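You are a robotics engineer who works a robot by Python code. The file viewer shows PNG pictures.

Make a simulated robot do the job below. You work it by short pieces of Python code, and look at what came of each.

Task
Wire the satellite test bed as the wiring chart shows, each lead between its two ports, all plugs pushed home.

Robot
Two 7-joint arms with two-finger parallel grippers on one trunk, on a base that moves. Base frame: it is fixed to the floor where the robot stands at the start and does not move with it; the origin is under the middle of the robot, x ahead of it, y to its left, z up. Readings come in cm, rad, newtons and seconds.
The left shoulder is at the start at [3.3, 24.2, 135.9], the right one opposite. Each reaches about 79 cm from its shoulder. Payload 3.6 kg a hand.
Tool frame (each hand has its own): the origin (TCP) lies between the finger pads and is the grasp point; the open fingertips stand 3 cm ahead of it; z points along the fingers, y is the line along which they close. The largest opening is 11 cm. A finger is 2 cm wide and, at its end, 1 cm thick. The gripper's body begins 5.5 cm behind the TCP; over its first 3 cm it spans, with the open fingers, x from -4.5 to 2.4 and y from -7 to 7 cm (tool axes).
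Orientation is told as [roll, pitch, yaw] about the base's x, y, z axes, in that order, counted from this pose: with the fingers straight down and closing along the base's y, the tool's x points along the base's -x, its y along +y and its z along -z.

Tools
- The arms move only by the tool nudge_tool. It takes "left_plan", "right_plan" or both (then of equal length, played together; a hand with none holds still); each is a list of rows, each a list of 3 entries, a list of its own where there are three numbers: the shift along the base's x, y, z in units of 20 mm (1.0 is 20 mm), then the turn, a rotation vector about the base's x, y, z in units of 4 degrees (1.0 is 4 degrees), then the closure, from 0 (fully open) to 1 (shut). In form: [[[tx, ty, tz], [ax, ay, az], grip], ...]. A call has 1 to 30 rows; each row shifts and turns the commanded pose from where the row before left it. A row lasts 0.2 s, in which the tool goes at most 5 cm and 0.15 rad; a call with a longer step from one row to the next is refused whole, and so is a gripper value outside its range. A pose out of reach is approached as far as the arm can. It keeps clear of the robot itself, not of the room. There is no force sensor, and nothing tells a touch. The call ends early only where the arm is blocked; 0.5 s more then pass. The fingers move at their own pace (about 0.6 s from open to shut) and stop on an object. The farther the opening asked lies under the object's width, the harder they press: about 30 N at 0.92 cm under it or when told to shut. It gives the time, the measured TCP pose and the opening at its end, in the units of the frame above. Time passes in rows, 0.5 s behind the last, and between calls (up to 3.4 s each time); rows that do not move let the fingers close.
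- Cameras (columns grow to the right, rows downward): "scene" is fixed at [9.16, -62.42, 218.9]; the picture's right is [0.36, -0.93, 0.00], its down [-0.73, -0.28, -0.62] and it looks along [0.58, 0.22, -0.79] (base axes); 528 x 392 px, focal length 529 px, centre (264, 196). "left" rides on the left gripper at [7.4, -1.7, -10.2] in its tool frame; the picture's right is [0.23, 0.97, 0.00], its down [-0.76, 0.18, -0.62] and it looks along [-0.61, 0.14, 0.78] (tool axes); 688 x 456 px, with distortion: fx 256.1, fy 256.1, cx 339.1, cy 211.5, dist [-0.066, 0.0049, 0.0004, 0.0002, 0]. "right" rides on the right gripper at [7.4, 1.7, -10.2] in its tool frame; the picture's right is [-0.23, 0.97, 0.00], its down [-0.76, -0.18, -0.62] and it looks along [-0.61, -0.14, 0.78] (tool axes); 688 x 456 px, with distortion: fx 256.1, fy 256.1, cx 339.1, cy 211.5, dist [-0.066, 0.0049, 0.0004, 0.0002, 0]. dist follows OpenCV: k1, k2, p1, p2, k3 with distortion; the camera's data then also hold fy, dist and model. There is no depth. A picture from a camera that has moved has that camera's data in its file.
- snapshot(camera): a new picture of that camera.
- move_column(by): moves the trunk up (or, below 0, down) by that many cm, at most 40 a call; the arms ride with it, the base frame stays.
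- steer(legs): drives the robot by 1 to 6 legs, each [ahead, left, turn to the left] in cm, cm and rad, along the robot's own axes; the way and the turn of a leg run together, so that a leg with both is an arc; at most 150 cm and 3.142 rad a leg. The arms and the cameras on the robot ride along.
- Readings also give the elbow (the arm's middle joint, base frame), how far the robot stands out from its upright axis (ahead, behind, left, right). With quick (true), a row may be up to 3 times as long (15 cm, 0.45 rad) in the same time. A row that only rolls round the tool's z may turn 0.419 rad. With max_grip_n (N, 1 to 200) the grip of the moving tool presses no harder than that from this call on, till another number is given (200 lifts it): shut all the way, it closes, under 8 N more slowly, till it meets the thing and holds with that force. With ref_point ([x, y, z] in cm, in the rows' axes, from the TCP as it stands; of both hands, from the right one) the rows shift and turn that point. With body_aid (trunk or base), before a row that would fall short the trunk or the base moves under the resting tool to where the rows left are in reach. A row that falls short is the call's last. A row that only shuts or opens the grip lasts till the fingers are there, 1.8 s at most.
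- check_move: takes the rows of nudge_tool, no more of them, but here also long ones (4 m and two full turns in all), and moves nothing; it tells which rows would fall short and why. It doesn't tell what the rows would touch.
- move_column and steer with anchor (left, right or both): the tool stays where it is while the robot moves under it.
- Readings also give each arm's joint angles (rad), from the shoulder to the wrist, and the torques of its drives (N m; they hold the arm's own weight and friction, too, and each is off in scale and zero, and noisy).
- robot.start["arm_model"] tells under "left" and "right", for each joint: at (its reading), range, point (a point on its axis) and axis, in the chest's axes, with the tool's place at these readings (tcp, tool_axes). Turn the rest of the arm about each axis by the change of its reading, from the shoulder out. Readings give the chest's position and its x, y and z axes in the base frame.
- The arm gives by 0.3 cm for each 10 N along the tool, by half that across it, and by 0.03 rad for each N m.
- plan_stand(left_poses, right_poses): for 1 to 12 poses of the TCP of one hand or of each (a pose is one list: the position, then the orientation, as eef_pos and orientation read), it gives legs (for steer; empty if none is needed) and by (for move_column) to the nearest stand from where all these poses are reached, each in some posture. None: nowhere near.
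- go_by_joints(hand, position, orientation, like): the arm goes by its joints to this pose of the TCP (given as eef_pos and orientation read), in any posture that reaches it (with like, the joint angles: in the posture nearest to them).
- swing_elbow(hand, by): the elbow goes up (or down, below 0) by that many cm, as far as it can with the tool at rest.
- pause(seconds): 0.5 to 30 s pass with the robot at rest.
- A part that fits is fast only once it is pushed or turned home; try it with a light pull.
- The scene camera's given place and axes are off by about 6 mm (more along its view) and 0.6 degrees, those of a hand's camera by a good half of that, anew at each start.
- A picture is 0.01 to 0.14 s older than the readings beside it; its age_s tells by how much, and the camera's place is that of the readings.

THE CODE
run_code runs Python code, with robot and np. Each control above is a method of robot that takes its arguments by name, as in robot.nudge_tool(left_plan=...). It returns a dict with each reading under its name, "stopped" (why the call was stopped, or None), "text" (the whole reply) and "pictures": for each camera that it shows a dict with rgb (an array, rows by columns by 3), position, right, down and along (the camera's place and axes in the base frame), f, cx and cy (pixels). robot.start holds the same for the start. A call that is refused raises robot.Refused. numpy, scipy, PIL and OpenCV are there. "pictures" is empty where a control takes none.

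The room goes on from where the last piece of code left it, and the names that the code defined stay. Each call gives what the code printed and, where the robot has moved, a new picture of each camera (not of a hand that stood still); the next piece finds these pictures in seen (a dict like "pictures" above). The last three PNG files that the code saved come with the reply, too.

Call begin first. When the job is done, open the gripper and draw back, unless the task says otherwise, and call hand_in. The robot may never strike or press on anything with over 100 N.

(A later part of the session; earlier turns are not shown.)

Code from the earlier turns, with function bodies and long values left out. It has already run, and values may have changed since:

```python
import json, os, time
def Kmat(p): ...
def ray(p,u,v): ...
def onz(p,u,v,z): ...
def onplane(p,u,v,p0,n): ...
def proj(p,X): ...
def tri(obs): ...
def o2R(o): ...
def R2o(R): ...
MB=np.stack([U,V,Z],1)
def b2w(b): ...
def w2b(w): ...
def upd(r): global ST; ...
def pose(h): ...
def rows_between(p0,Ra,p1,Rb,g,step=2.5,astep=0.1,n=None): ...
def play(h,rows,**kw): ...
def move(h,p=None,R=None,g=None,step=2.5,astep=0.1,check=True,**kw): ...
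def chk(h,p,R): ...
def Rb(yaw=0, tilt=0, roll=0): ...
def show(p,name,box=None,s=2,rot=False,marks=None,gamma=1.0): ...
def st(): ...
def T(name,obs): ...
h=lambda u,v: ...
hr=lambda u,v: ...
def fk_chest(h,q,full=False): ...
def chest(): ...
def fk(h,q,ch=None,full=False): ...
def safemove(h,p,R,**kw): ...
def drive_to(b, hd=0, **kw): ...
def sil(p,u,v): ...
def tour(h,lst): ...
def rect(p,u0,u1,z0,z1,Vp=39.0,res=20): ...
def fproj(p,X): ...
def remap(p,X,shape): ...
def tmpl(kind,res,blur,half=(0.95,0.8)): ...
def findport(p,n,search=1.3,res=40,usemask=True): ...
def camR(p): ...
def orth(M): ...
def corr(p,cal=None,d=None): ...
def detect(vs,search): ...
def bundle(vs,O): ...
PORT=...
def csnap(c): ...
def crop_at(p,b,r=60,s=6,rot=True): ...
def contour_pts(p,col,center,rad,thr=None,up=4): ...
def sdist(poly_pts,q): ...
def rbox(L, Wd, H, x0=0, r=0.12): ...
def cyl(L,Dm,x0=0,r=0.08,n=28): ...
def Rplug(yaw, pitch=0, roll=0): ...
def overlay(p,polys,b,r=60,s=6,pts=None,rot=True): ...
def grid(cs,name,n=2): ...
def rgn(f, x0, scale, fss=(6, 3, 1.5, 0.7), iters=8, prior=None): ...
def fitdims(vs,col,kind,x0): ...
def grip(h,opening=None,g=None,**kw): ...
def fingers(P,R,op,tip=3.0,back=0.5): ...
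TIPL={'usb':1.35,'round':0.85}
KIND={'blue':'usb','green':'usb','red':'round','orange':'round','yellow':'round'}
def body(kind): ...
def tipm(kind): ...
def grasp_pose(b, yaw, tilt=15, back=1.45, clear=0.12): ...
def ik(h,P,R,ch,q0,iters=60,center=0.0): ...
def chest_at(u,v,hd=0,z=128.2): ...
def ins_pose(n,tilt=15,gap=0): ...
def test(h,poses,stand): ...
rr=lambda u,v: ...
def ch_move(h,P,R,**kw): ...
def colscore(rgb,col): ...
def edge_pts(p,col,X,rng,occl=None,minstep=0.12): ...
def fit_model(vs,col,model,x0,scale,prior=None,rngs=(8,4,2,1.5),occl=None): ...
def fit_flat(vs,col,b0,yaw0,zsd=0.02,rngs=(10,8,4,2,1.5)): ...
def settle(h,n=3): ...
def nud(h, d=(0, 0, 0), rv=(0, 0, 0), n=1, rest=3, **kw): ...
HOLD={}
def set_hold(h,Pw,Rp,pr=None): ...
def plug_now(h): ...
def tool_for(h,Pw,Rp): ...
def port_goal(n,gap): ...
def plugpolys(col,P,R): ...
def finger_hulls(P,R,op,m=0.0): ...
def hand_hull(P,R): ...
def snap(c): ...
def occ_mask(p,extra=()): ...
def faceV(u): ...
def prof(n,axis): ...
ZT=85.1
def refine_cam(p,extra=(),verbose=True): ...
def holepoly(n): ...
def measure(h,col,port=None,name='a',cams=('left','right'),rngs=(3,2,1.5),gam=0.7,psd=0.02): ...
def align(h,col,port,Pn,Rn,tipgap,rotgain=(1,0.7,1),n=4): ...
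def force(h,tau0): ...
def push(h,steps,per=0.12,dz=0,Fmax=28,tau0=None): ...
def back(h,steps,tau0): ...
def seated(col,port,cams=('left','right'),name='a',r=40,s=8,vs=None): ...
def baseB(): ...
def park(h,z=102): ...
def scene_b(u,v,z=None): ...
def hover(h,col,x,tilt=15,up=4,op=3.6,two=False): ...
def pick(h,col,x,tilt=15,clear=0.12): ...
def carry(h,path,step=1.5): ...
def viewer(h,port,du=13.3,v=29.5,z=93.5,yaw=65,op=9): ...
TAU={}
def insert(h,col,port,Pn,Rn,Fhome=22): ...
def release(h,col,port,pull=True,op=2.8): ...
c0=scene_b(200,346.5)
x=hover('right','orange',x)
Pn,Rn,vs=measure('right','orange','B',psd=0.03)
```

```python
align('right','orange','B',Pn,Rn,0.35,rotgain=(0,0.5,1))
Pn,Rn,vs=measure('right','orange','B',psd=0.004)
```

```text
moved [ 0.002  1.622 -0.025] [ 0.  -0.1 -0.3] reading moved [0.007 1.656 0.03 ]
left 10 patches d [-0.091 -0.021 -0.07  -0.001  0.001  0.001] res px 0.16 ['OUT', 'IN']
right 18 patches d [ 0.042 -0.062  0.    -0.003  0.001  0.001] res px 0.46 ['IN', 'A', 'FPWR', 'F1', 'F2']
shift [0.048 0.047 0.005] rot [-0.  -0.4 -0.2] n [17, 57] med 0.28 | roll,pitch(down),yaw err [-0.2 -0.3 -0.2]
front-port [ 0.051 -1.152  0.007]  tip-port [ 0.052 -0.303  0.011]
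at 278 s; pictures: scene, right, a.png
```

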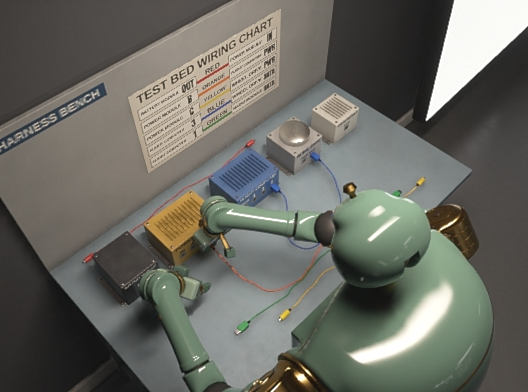

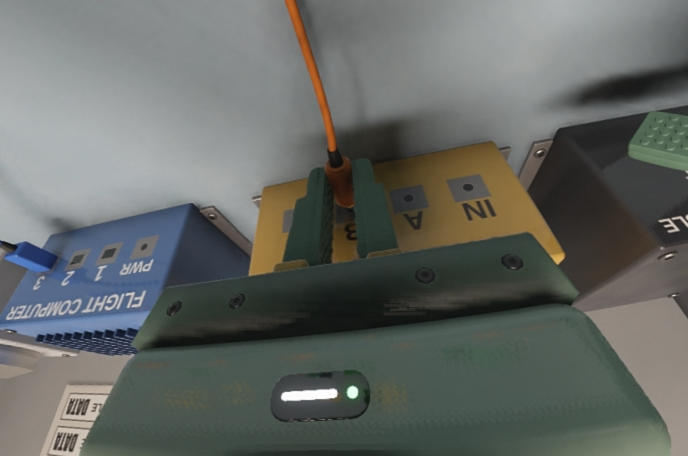

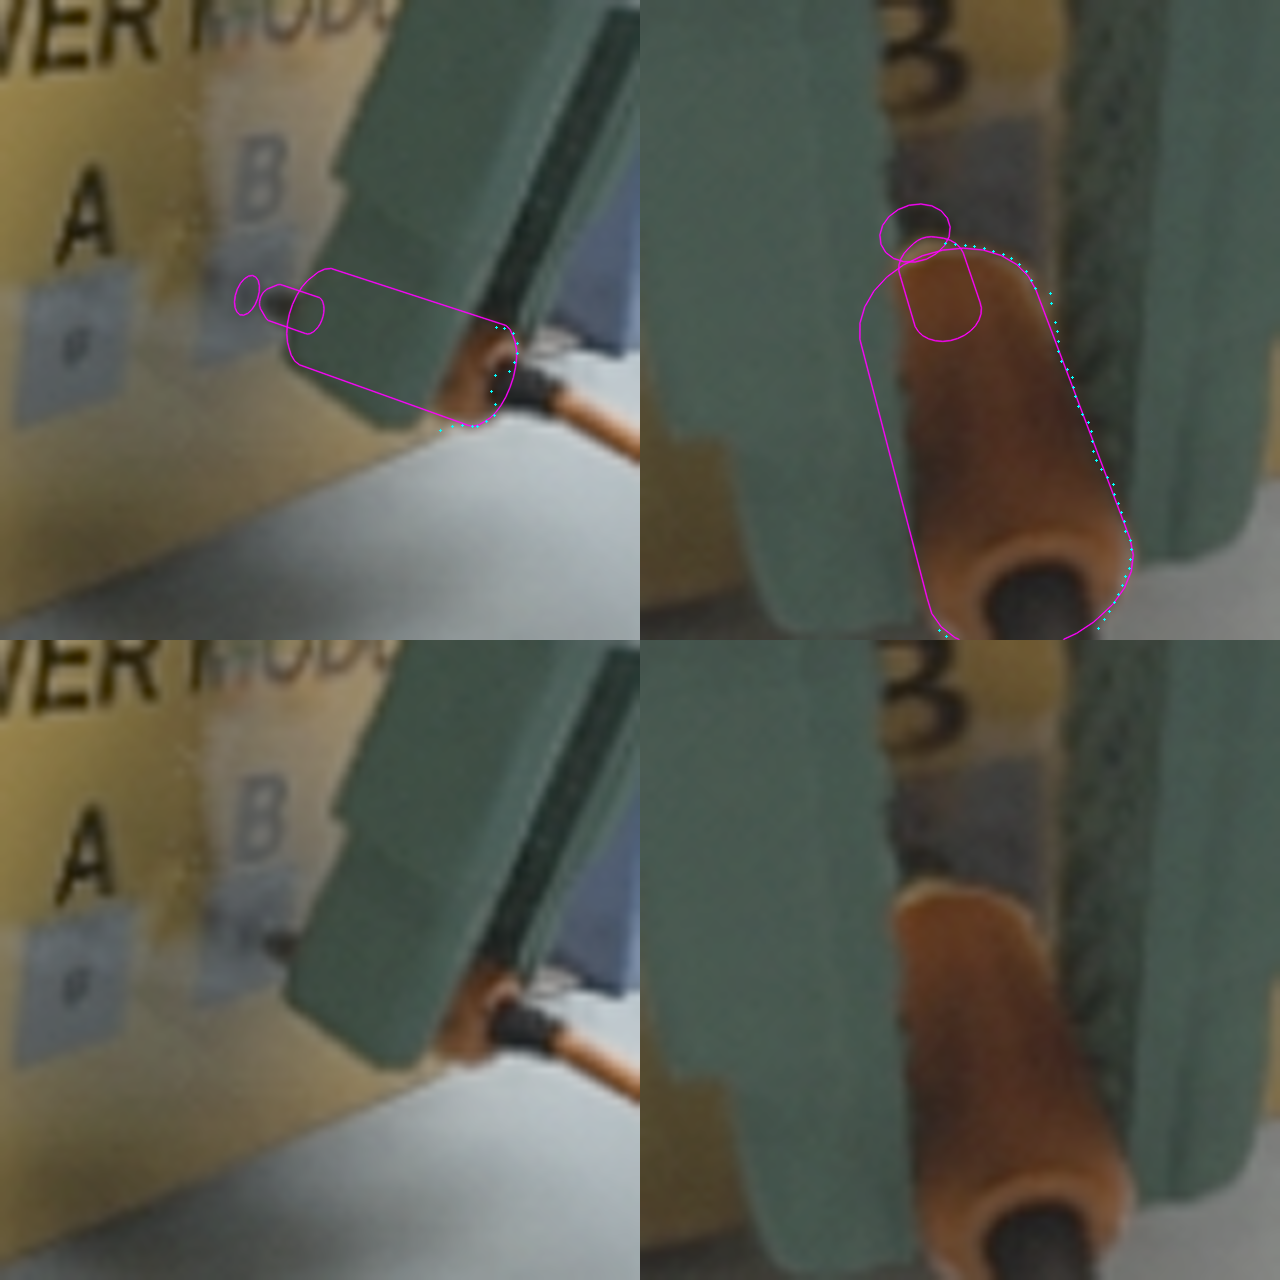

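```python
Pn,Rn,vs=insert('right','orange','B',Pn,Rn)
```

```text
depth cmd:meas/force -0.05:-0.05/0N 0.20:0.25/3N 0.45:0.33/4N 0.70:0.51/8N 0.95:0.71/12N 1.10:0.78/9N 1.25:0.86/10N 1.40:1.07/12N 1.55:1.08/15N 1.70:1.09/21N 1.85:1.11/25N | L 0.85 F [-4. 25. -2.] side [-0.25 -0.01]
left 10 patches d [-0.004 -0.008 -0.061 -0.001  0.002 -0.   ] res px 0.17 ['OUT', 'IN']
right 18 patches d [-0.158 -0.018 -0.116 -0.004  0.001  0.   ] res px 0.37 ['IN', 'A', 'FPWR', 'F1', 'F2']
shift [ 0.208 -0.151  0.062] rot [-0.  -0.3 -0.2] n [11, 61] med 0.25 | roll,pitch(down),yaw err [-0.3  0.5 -0.4]
front-port [0.02  0.058 0.012]  tip-port [0.023 0.908 0.004]
at 288 s; pictures: scene, right, a.png
```

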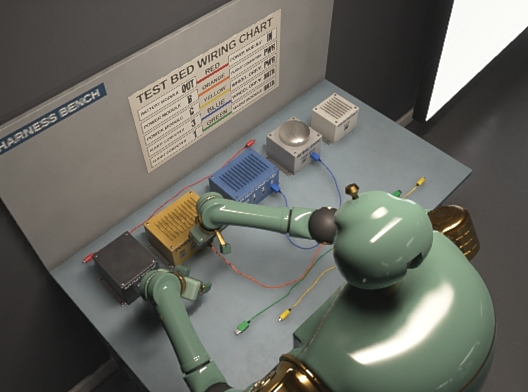

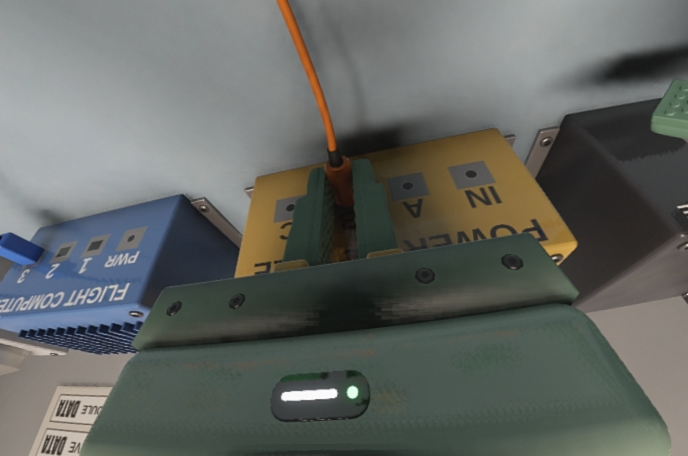

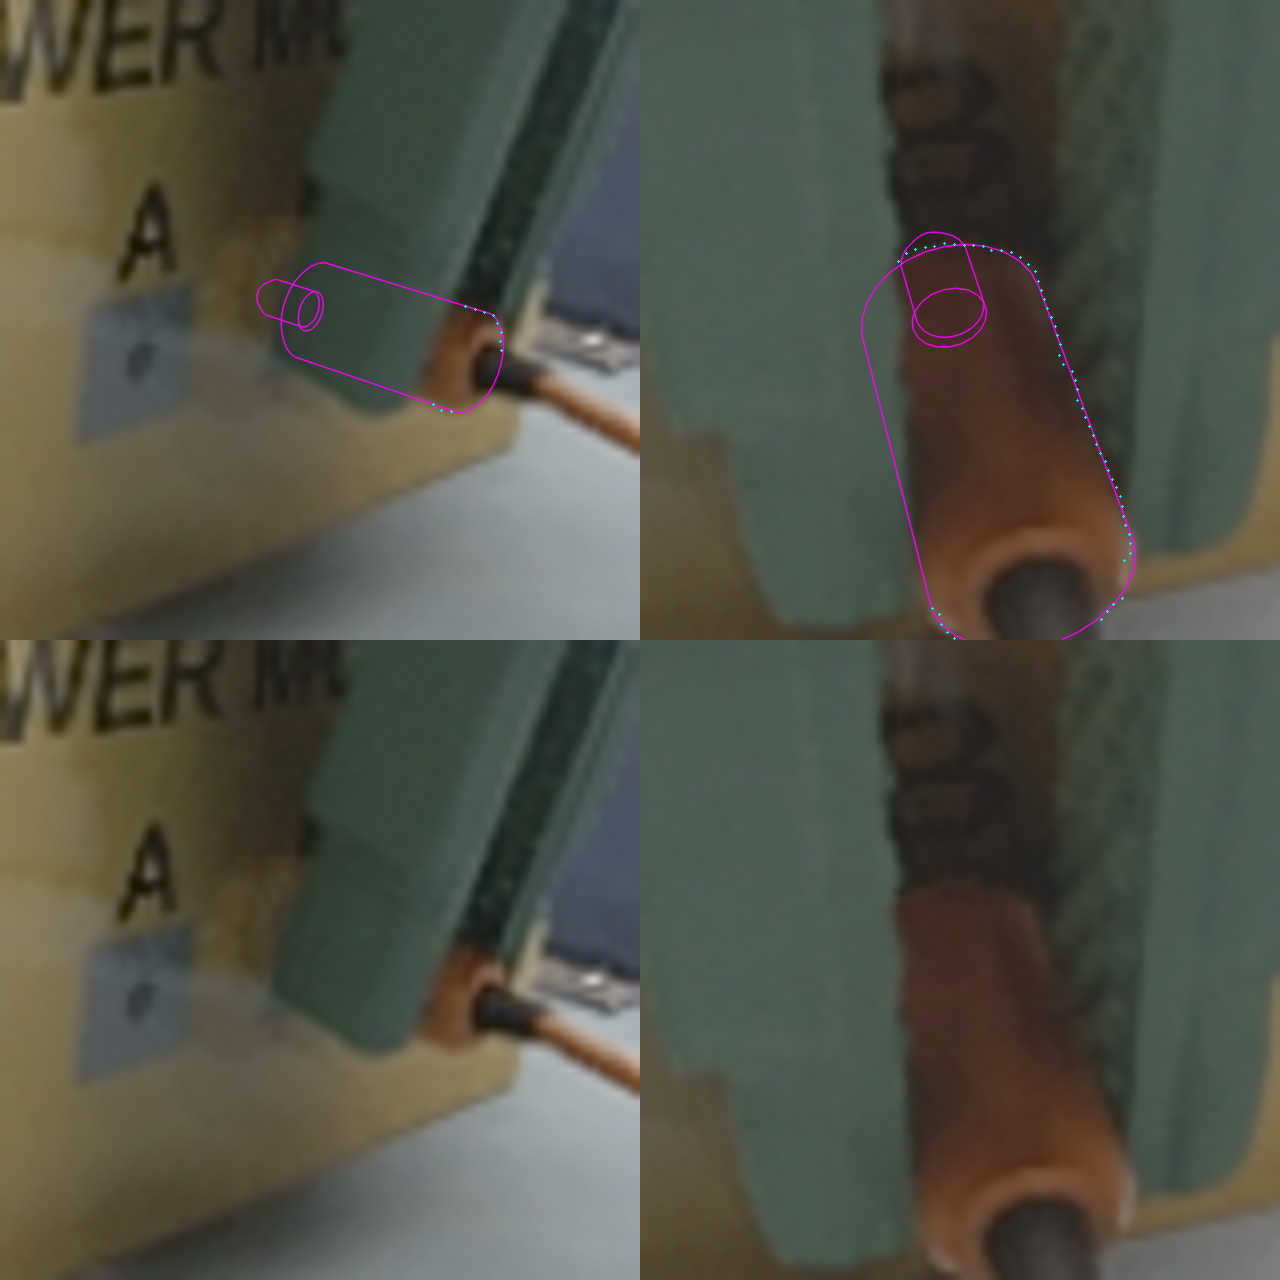

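```python
release('right','orange','B',op=2.5);
```

```text
back cmd:meas/force 0.35:-0.01/18N 0.60:-0.02/9N 0.75:-0.03/5N 0.85:-0.04/3N 0.95:-0.06/-3N 0.60:-0.04/6N 0.35:-0.02/14N 0.70:-0.04/4N
left 9 patches d [-0.025 -0.049  0.049 -0.001  0.001  0.   ] res px 0.18 ['OUT', 'IN']
right 23 patches d [ 0.039 -0.119 -0.008 -0.003  0.002  0.001] res px 0.28 ['IN', 'A', 'FPWR', 'F1', 'F2']
B orange front-port [-0.01  0.03 -0.  ] rot [-0.   0.2 -0.2] n [59, 89] med 0.24
at 297 s; pictures: scene, right, a.png
```

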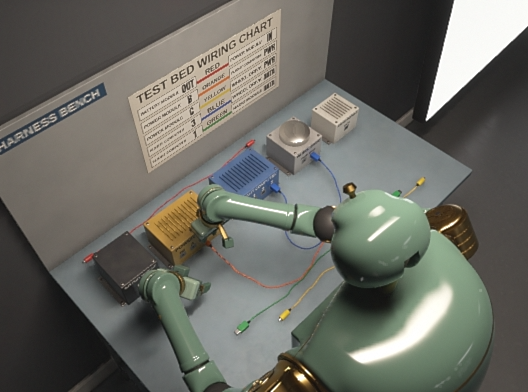

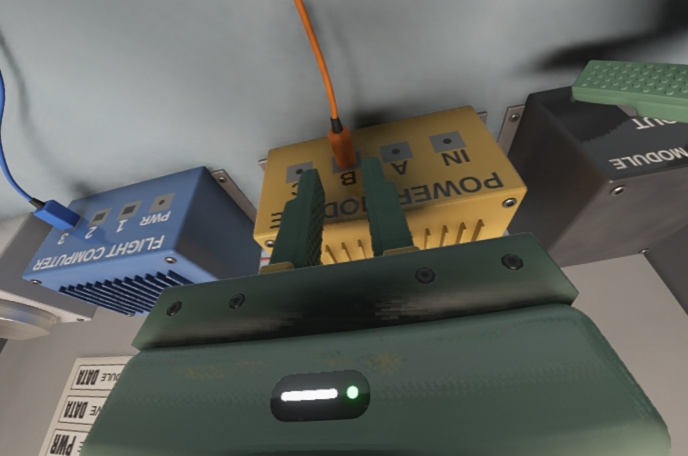

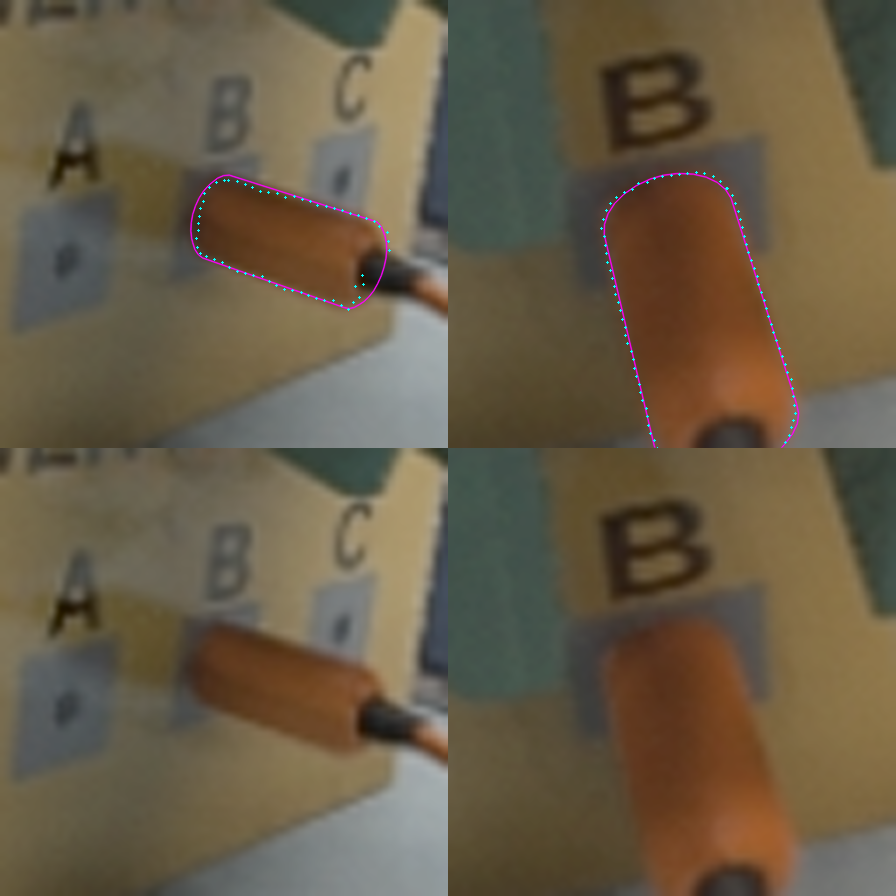

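```python
park('left');park('right')
drive_to([70,-21.5],0)
safemove('right',b2w([102,20,102]),Rb(30,32))
x=np.array([81.7,15.83,ZT+.7,-90.8])
x=hover('left','orange',x);st()
```

```text
left 6 patches d [-0.051 -0.1   -0.123  0.002  0.002  0.001] res px 0.14 ['WPWR']
fit orange [ 82.901  15.881  85.799 -87.745] n 90 med 0.14
left B [79.63 15.93 92.57] ori [  0.2 -14.8 -24.9] open 3.54 q [0.569, -0.127, -0.876, 1.573, 1.237, -2.183, 0.201] elbow [ 52.161  -0.558 101.97 ]
right B [102.244  19.89  102.16 ] ori [ -0.1 -32.2  96.3] open 2.43 q [0.077, 0.841, 0.035, 2.211, 1.515, -1.735, 0.497] elbow [117.579 -13.839 107.37 ]
base B [ 69.969 -21.156   0.   ] hd -0.16714933946840105 chest [ 70.104 -18.534 128.39 ] [0.4082, 0.9098, -0.0749] out [44.4, 32.3, 30.1, 55.3] [-39.7, 36.6] t 315.1
at 315 s; pictures: scene, right, left, a.png
```

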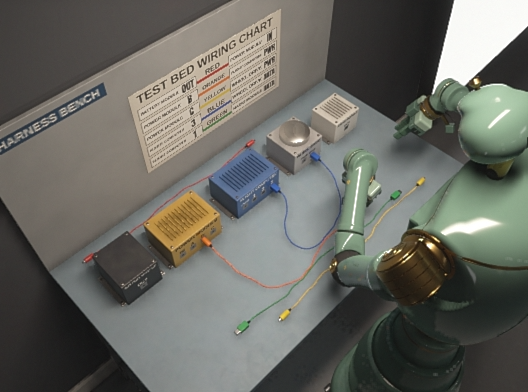

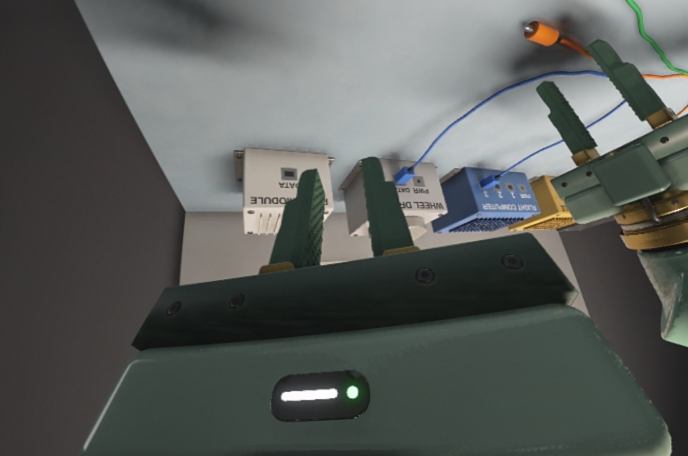

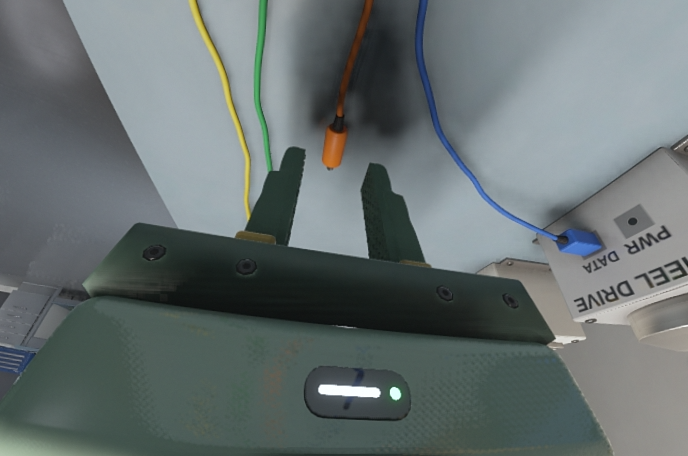

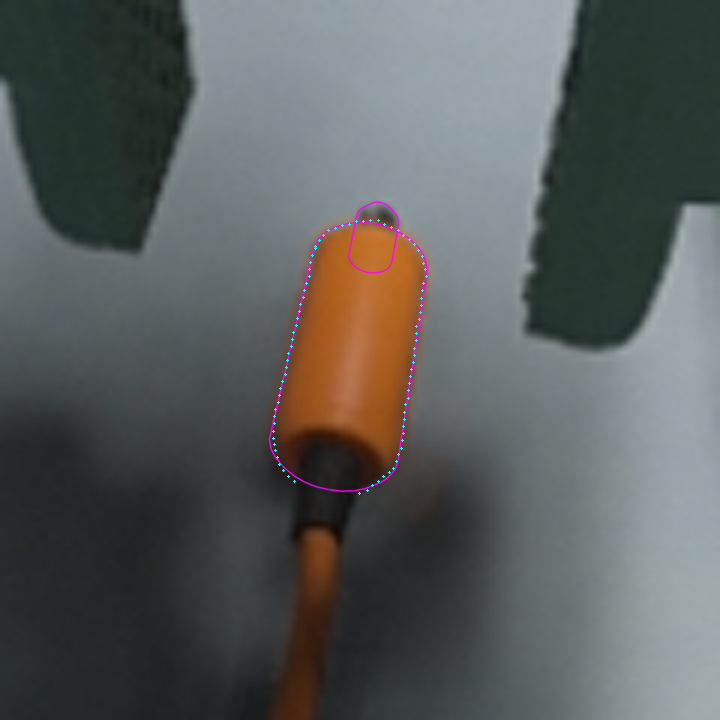

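```python
a=pick('left','orange',x,clear=0.1)
nud('left',[0,0,6],n=4,rest=0)
carry('left',[([78,23,93],-40),([69,28,93],10),([58,31,92],35),([53.6,35,90.5],0)])
safemove('left',*tool_for('left',*port_goal('FPWR',2.8)),step=1);settle('left')
viewer('right','FPWR',z=94.5);st()
Pn,Rn,vs=measure('left','orange','FPWR',psd=0.03)
```

```text
err [ 0.15  0.02 -0.08] opening 1.37
left B [53.859 34.449 91.7  ] ori [  0.1 -15.1  66.3] open 1.37 q [0.682, 0.15, -0.469, 1.375, 0.934, -1.991, 1.087] elbow [ 42.844   3.405 104.29 ]
right B [66.937 29.588 94.59 ] ori [  0.1 -35.2 131.4] open 9.02 q [0.684, 0.07, -0.707, 1.457, 1.155, -1.567, 0.054] elbow [ 94.657   3.223 103.94 ]
base B [ 69.969 -21.156   0.   ] hd -0.16714933946840105 chest [ 70.129 -18.468 128.5  ] [0.4082, 0.9098, -0.0751] out [58.5, 32.3, 34.4, 31.4] [-39.7, 36.6] t 336.8
left 20 patches d [ 0.049 -0.183  0.02  -0.003  0.     0.   ] res px 0.18 ['OUT', 'IN', 'A', 'C', 'FPWR', 'F1', 'F2']
right 11 patches d [-0.058 -0.178 -0.013 -0.001  0.001 -0.002] res px 0.23 ['FPWR', 'F1', 'F2']
shift [-0.042 -0.008 -0.123] rot [-0.  -0.1 -0. ] n [84, 17] med 0.28 | roll,pitch(down),yaw err [ 0.1 -0.2  0.1]
front-port [ 0.118 -2.826  0.093]  tip-port [ 0.114 -1.976  0.096]
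at 337 s; pictures: scene, right, left, a.png
```

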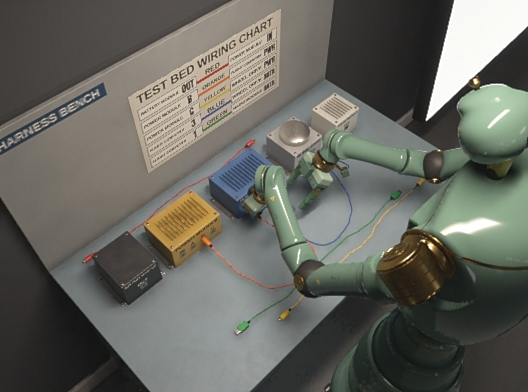

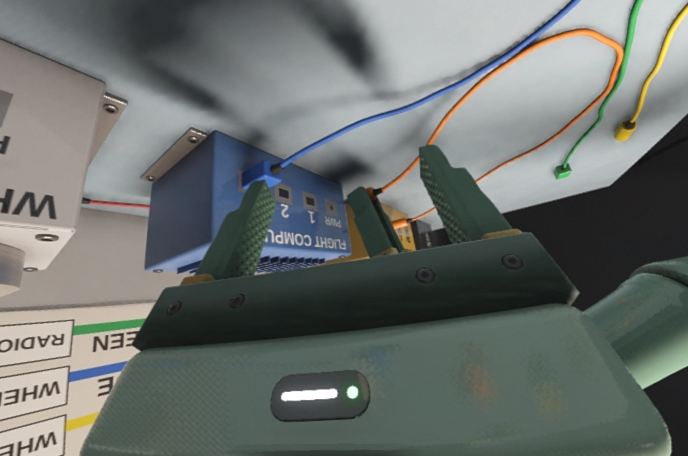

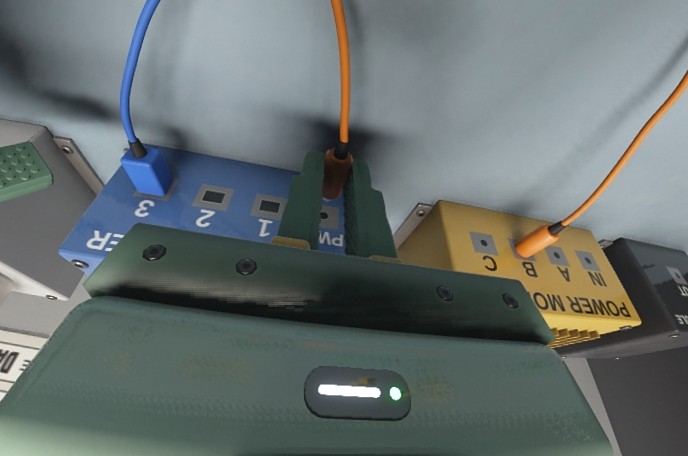

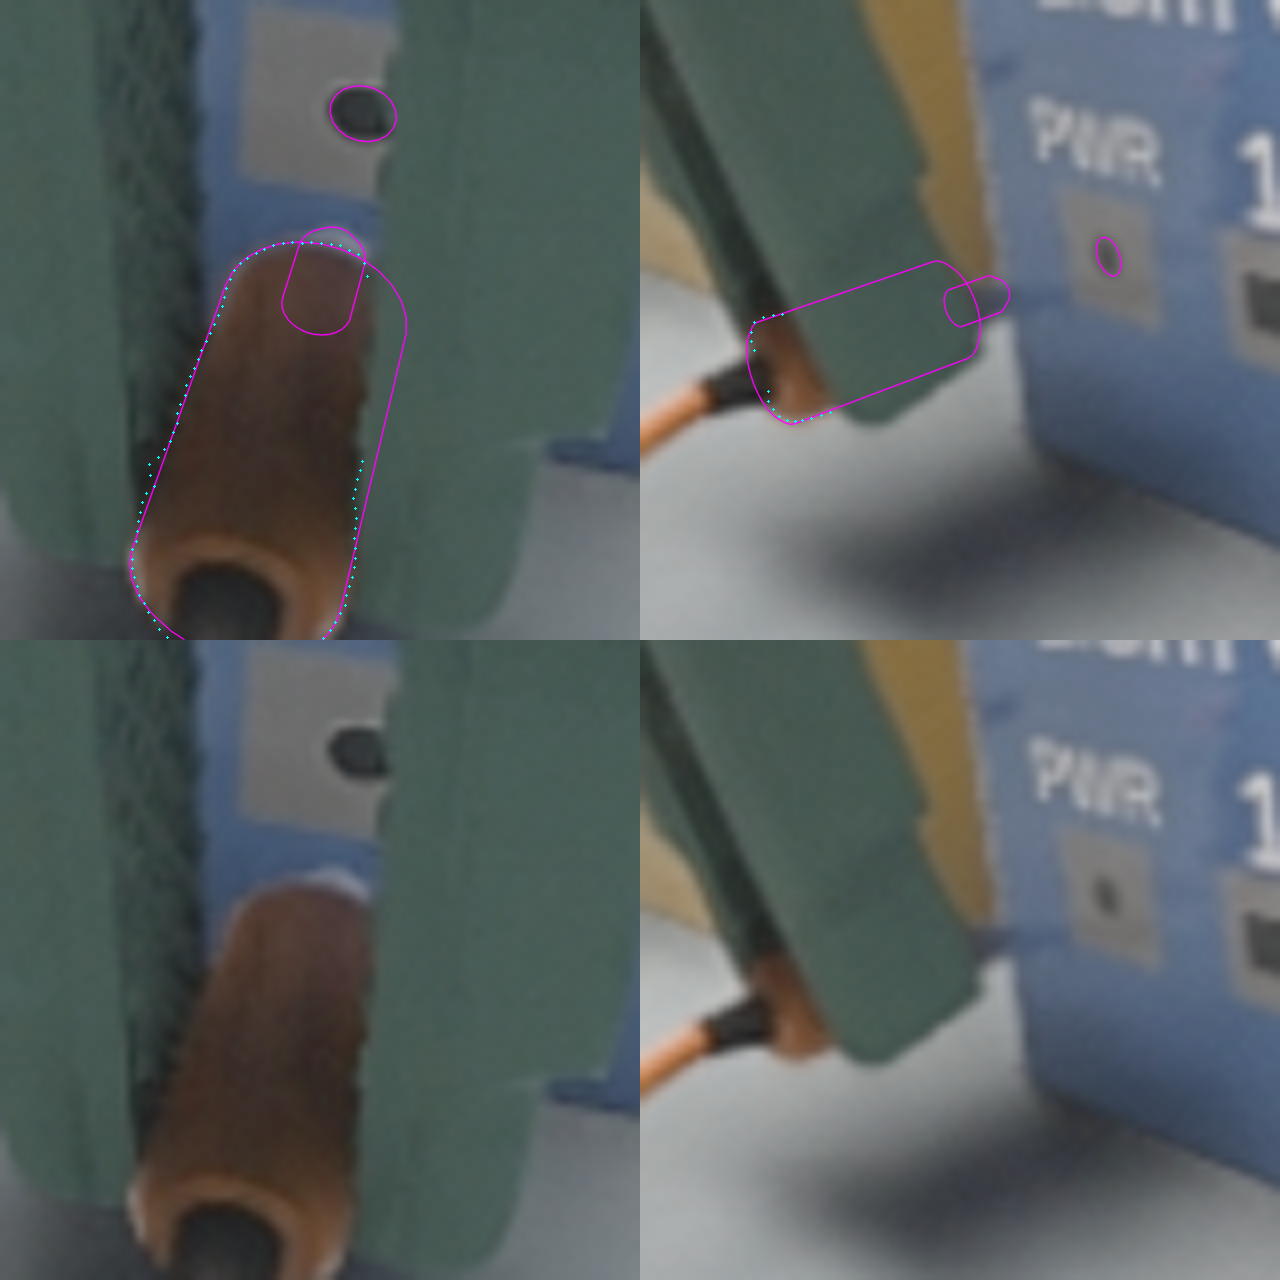

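```python
def approach_insert(h,col,port,Pn,Rn):
    L=TIPL[KIND[col]]
    for k in range(3):
        align(h,col,port,Pn,Rn,0.4 if k==0 else 0.3,rotgain=(1 if KIND[col]=='usb' else 0,0.5 if k==0 else 0,1 if k==0 else 0.5))
        Pn,Rn,vs=measure(h,col,port,psd=0.004,name='b')
        t=w2b(Pn+L*Rn[:,0])-PORT[port]
        if np.hypot(t[0],t[2])<0.085: return insert(h,col,port,Pn,Rn)
    print('not aligned');return Pn,Rn,vs
Pn,Rn,vs=approach_insert('left','orange','FPWR',Pn,Rn)
os.remove('b.png')
```

```text
moved [-0.121  1.58  -0.091] [-0.   0.1 -0.1] reading moved [-0.128  1.344 -0.2  ]
left 18 patches d [ 0.047 -0.138  0.099 -0.003 -0.001  0.001] res px 0.24 ['IN', 'A', 'C', 'F1', 'F2']
right 10 patches d [-0.055 -0.15  -0.032 -0.     0.002 -0.001] res px 0.47 ['F1', 'F2']
shift [ 0.034 -0.098 -0.041] rot [0.  0.1 0. ] n [73, 14] med 0.25 | roll,pitch(down),yaw err [0.1 0.  0. ]
front-port [ 0.036 -1.348 -0.042]  tip-port [ 0.034 -0.498 -0.042]
depth cmd:meas/force -0.25:-0.15/0N 0.00:0.03/2N 0.25:0.28/3N 0.50:0.49/5N 0.75:0.46/8N 1.00:0.85/9N 1.15:0.96/9N 1.30:1.01/12N 1.45:1.01/14N 1.60:1.02/18N 1.75:1.07/22N | L 0.85 F [ 1. 22.  1.] side [-0.1   0.07]
left 20 patches d [-0.039 -0.007  0.012 -0.004 -0.001 -0.001] res px 0.28 ['IN', 'A', 'C', 'F1', 'F2']
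right 6 patches d [-0.025 -0.039  0.07  -0.     0.002 -0.001] res px 0.22 ['F2']
shift [ 0.02  -0.141 -0.008] rot [-0.  -0.   0.2] n [55, 14] med 0.43 | roll,pitch(down),yaw err [ 0.1  1.3 -0.2]
front-port [-0.026  0.018 -0.033]  tip-port [-0.026  0.868 -0.053]
at 348 s; pictures: scene, left, a.png
```

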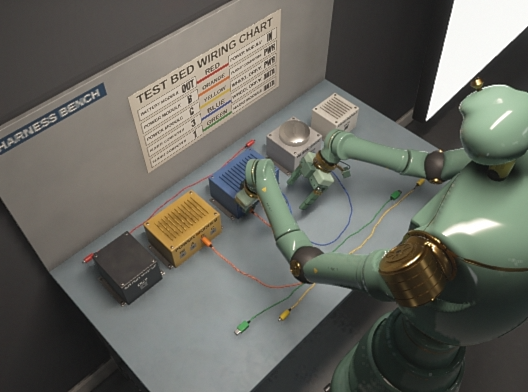

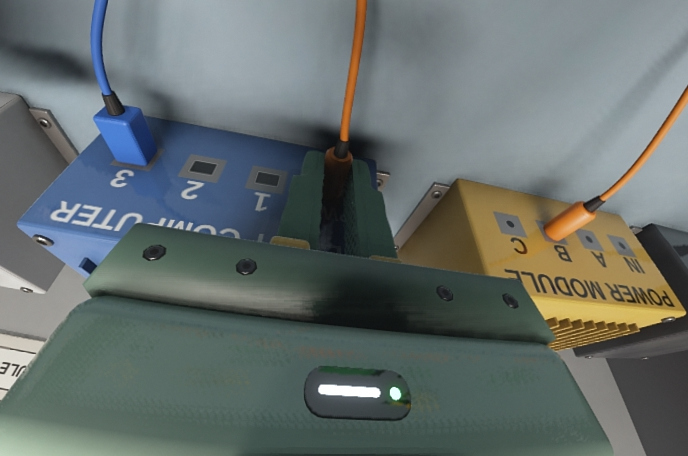

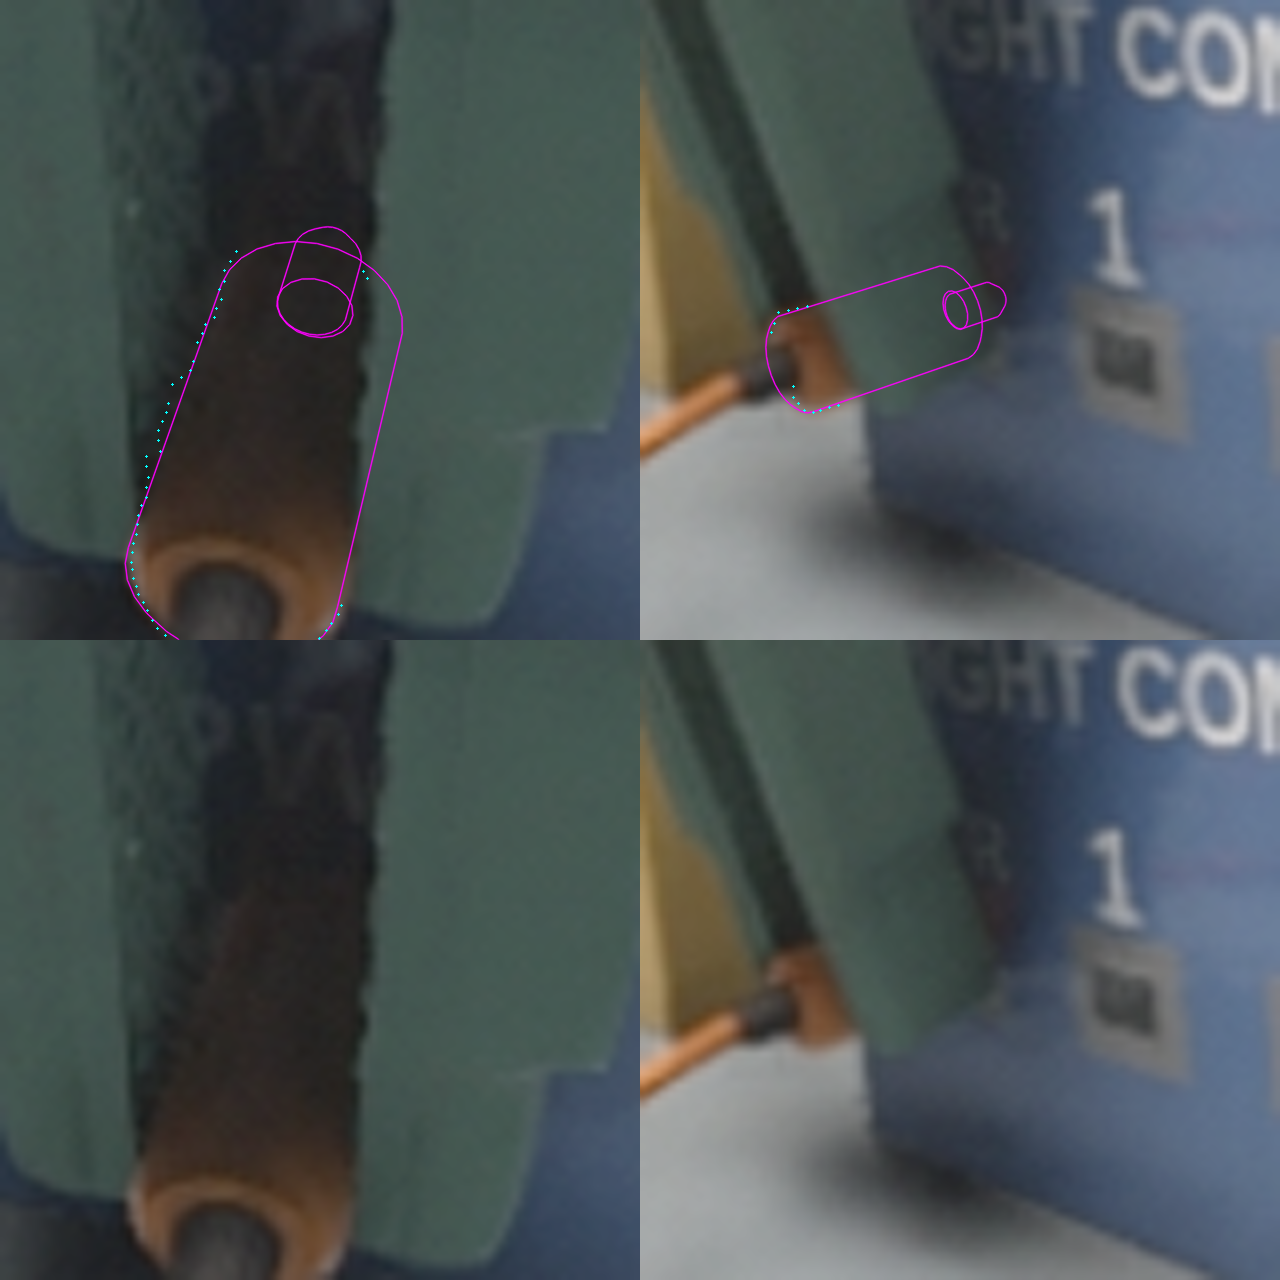

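```python
release('left','orange','FPWR',op=2.5)
park('right');park('left')
print(scene_b(396,195),scene_b(421,181),scene_b(243,327),scene_b(285,315))
Pg,Rg=grasp_pose([95,9.8,0],-90)
ps=[(Pg,Rg),(Pg+[0,0,8],Rg),ins_pose('RDATA',gap=4),ins_pose('RDATA')]
for s in [(84,-21.5,-20),(84,-21.5,-30),(82,-21.5,-35)]:
    test('left',ps,s);test('right',[(b2w([114.6,29.5,93.5]),Rb(65,35))],s)
```

```text
back cmd:meas/force 0.35:-0.01/15N 0.60:-0.03/8N 0.75:-0.04/4N 0.85:-0.04/2N 0.95:-0.06/-3N 0.60:-0.04/5N 0.35:-0.02/12N 0.70:-0.04/2N
left 25 patches d [ 0.021 -0.001 -0.127 -0.003 -0.002 -0.001] res px 0.23 ['OUT', 'IN', 'A', 'C', 'F1', 'F2']
right 9 patches d [ 0.018 -0.049 -0.003 -0.001  0.002 -0.002] res px 0.27 ['F1', 'F2']
FPWR orange front-port [-0.    0.13 -0.02] rot [-0.   0.4  0. ] n [90, 61] med 0.23
[91.881 10.72  85.8  ] [102.285   8.5    85.8  ] [27.139 12.526 85.8  ] [37.509  7.095 85.8  ]
left (84, -21.5, -20) [(0.0, 0.53, 1.98, 103.0), (0.0, 0.37, 2.14, 109.0), (0.0, 0.38, 0.9, 114.0), (0.0, 0.27, 0.56, 116.0)]
right (84, -21.5, -20) [(0.0, 0.7, 0.94, 111.0)]
left (84, -21.5, -30) [(0.0, 0.39, 2.12, 103.0), (0.0, 0.22, 2.29, 108.0), (0.0, 0.61, 1.22, 109.0), (0.0, 0.57, 1.02, 111.0)]
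right (84, -21.5, -30) [(0.0, 0.31, 0.34, 117.0)]
left (82, -21.5, -35) [(0.0, 0.38, 2.13, 103.0), (0.0, 0.21, 2.3, 108.0), (0.0, 0.65, 1.26, 109.0), (0.0, 0.63, 1.07, 110.0)]
right (82, -21.5, -35) [(3.3, 0.0, 0.03, 121.0)]
at 364 s; pictures: scene, right, left, a.png
```

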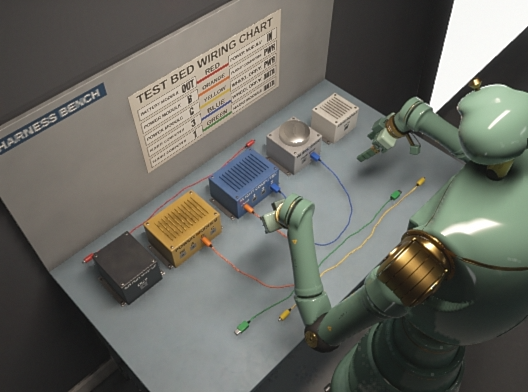

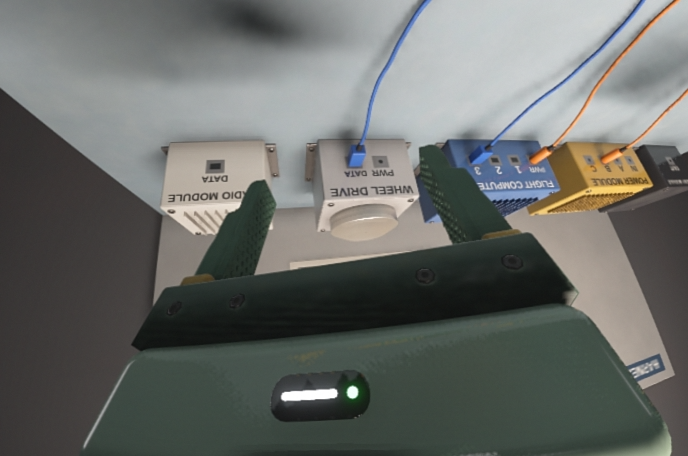

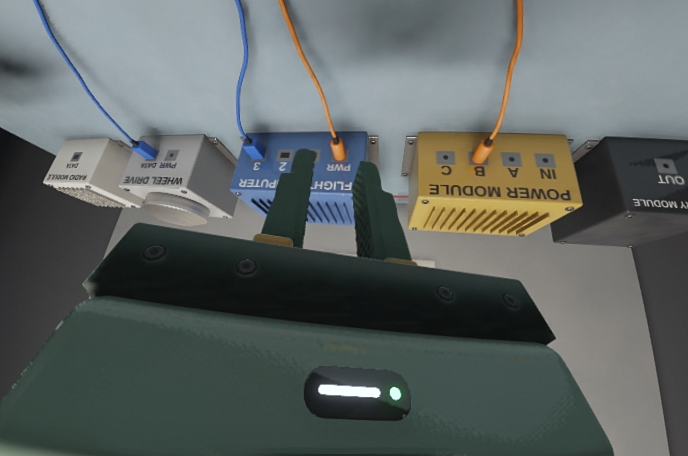

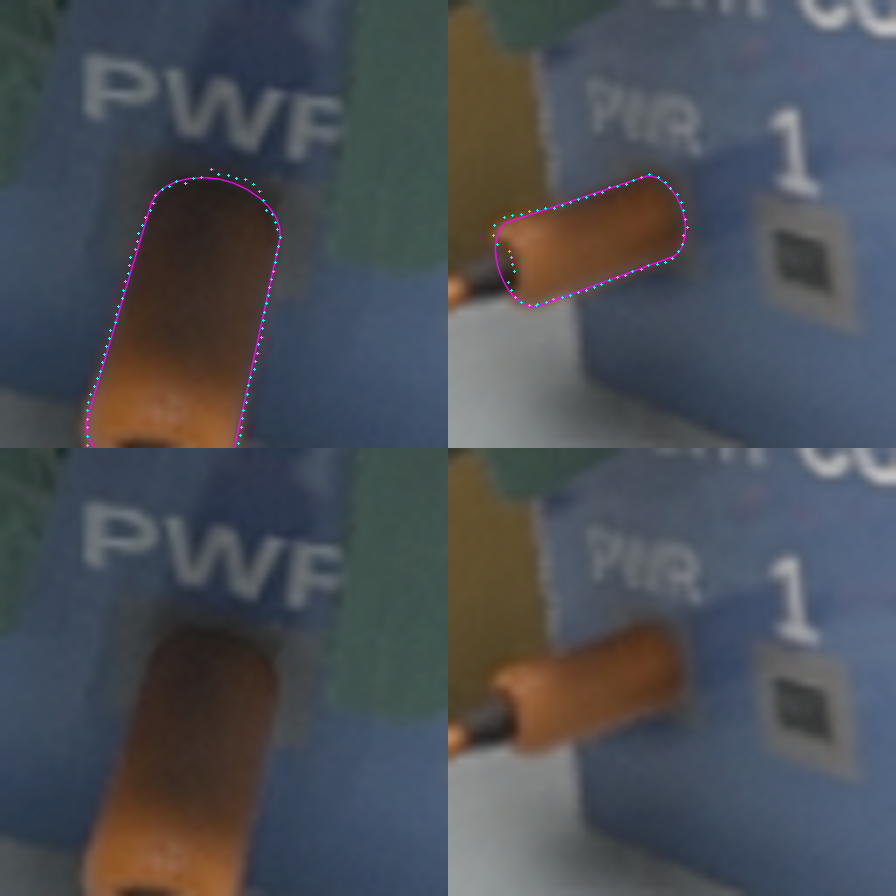

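```python
drive_to([40,-21.5],0)
safemove('left',b2w([5,20,102]),Rb(-35,32))
safemove('right',b2w([48,14,97]),Rb(70,15));a=csnap('right');show(a,'b',box=(100,0,600,260),s=3,rot=True)
x=np.array([27.14-1.45,12.3,ZT+.7,90])
x=hover('right','green',x);st()
```

```text
right 4 patches d [-0.016  0.098  0.032 -0.001  0.    -0.002] res px 0.08 ['OUT', 'IN']
fit green [25.899 12.704 85.799 88.554] n 110 med 0.23
left B [  4.987  19.837 102.12 ] ori [ -0.1 -31.9  30.9] open 2.44 q [0.11, 0.621, 0.253, 2.121, 1.672, -2.059, 0.333] elbow [ -2.85  -13.109 103.28 ]
right B [27.822 12.337 92.23 ] ori [ -0.2 -15.1 155.8] open 3.55 q [0.632, -0.119, -1.061, 1.581, 1.26, -2.079, 0.339] elbow [ 58.234   0.504 102.64 ]
base B [ 40.044 -21.924   0.   ] hd -0.22444511898148978 chest [ 40.007 -18.843 128.17 ] [0.4095, 0.9092, -0.0753] out [44.6, 32.4, 49.8, 30.1] [-39.6, 36.7] t 375.5
at 376 s; pictures: scene, right, left, b.png, a.png
```

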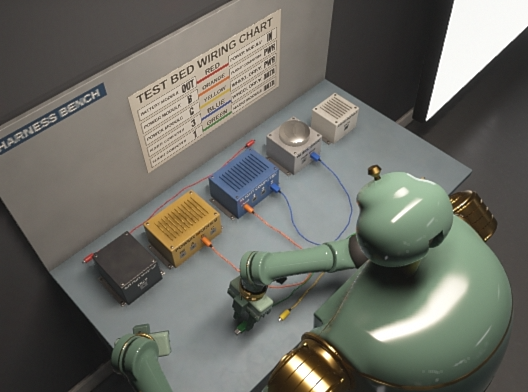

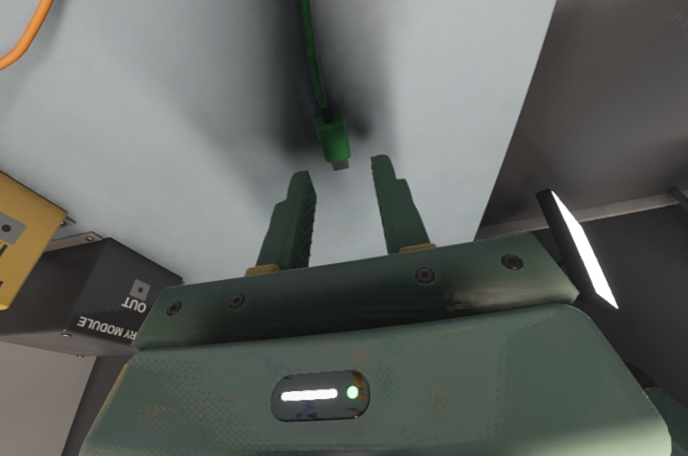

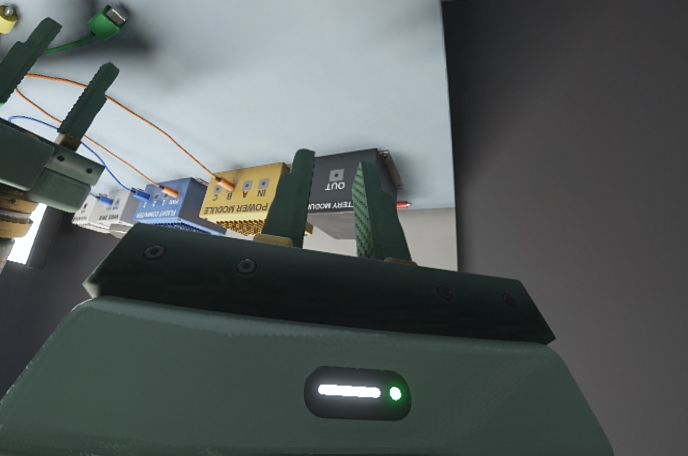

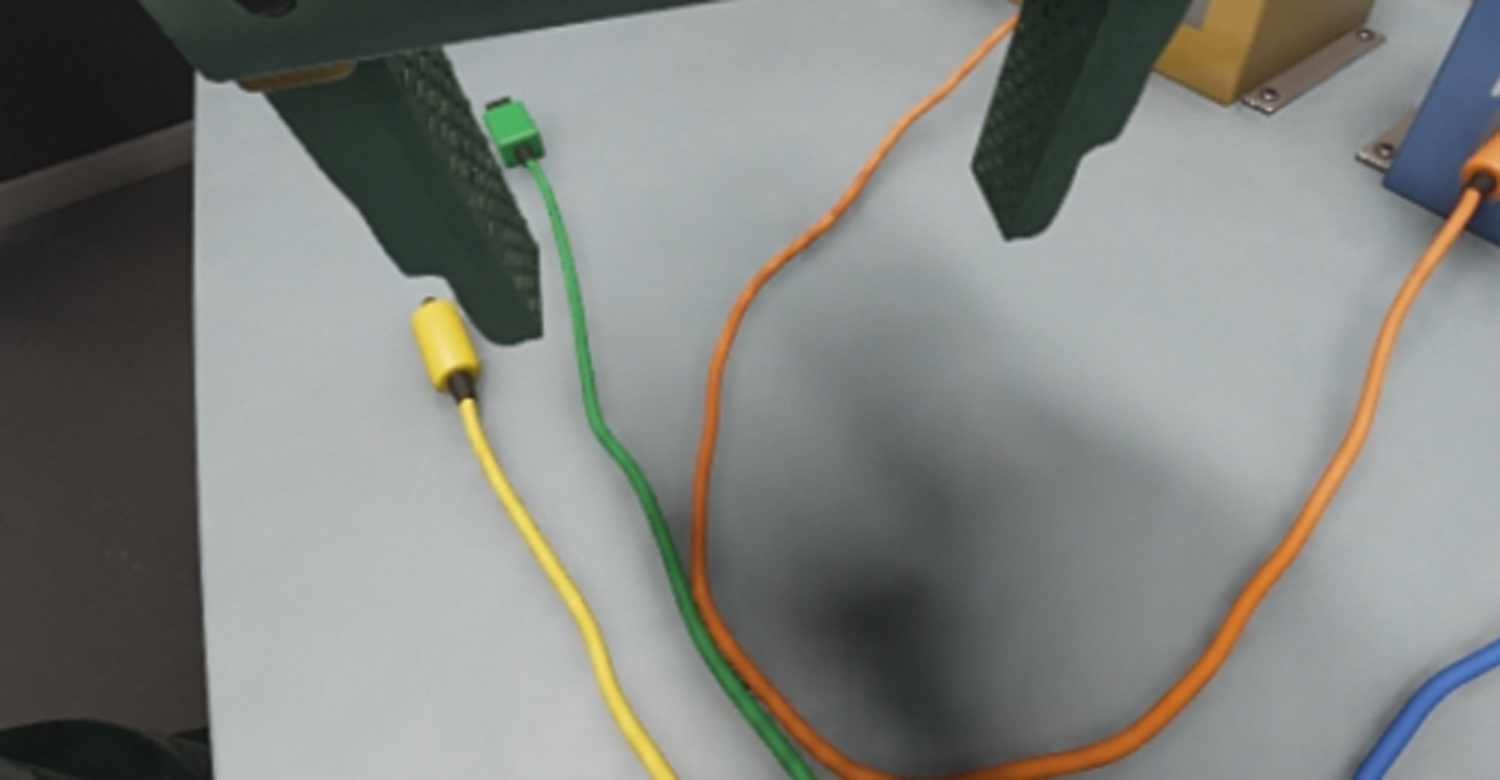

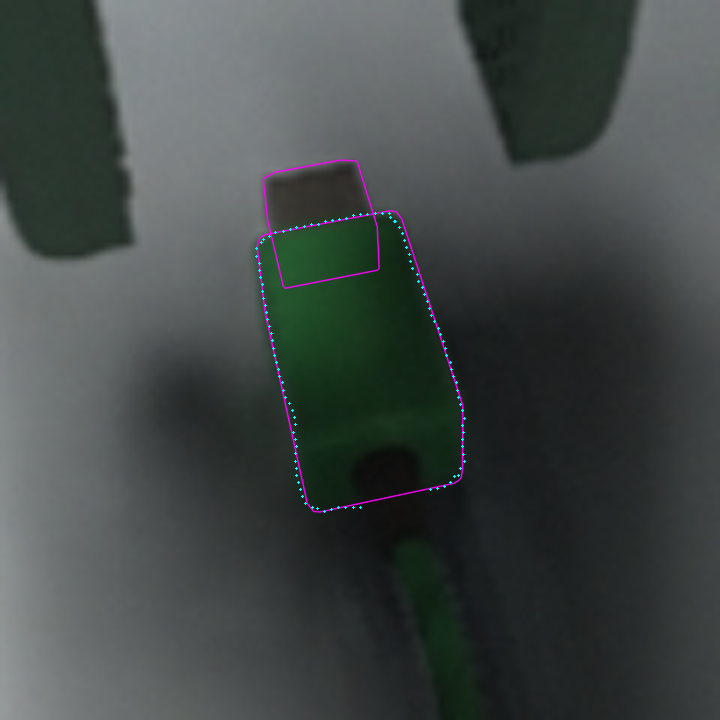

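```python
a=pick('right','green',x,clear=0.12)
nud('right',[0,0,7],n=5,rest=0)
carry('right',[([30,14,96],80),([39,20,98],45),([50,27,96],5),([57.4,33,92],0),([57.4,35.5,90.5],0)])
safemove('right',*tool_for('right',*port_goal('F1',3.2)),step=1);settle('right')
viewer('left','F1',z=94.5);st()
Pn,Rn,vs=measure('right','green','F1',psd=0.004)
```

```text
err [-0.01  0.18  0.14] opening 1.7
move err left [-0.231  0.116 -0.19 ] 0.22
left B [44.258 29.583 94.56 ] ori [  0.  -35.2   0.7] open 8.98 q [0.623, -0.049, -0.555, 1.433, 1.061, -1.658, -0.01] elbow [ 19.207   1.397 102.86 ]
right B [57.647 34.055 91.41 ] ori [  0.5 -15.4  66.2] open 1.7 q [0.764, 0.305, -0.684, 1.388, 1.098, -1.88, 1.157] elbow [ 72.014   4.22  106.24 ]
base B [ 40.044 -21.924   0.   ] hd -0.22444511898148978 chest [ 40.045 -18.804 128.13 ] [0.4094, 0.9092, -0.0758] out [58.5, 32.4, 30.2, 39.4] [-39.6, 36.7] t 396.9
left 13 patches d [-0.088 -0.02  -0.057 -0.     0.003  0.002] res px 0.17 ['A', 'C', 'F1']
right 14 patches d [ 0.013  0.088  0.045 -0.     0.001 -0.001] res px 0.23 ['C', 'F1', 'WPWR']
shift [-0.017 -0.07  -0.084] rot [ 0.  -0.   0.2] n [20, 58] med 0.23 | roll,pitch(down),yaw err [ 0.4 -0.4  0.4]
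front-port [ 0.119 -3.277 -0.163]  tip-port [ 0.107 -1.927 -0.154]
at 397 s; pictures: scene, right, left, a.png
```

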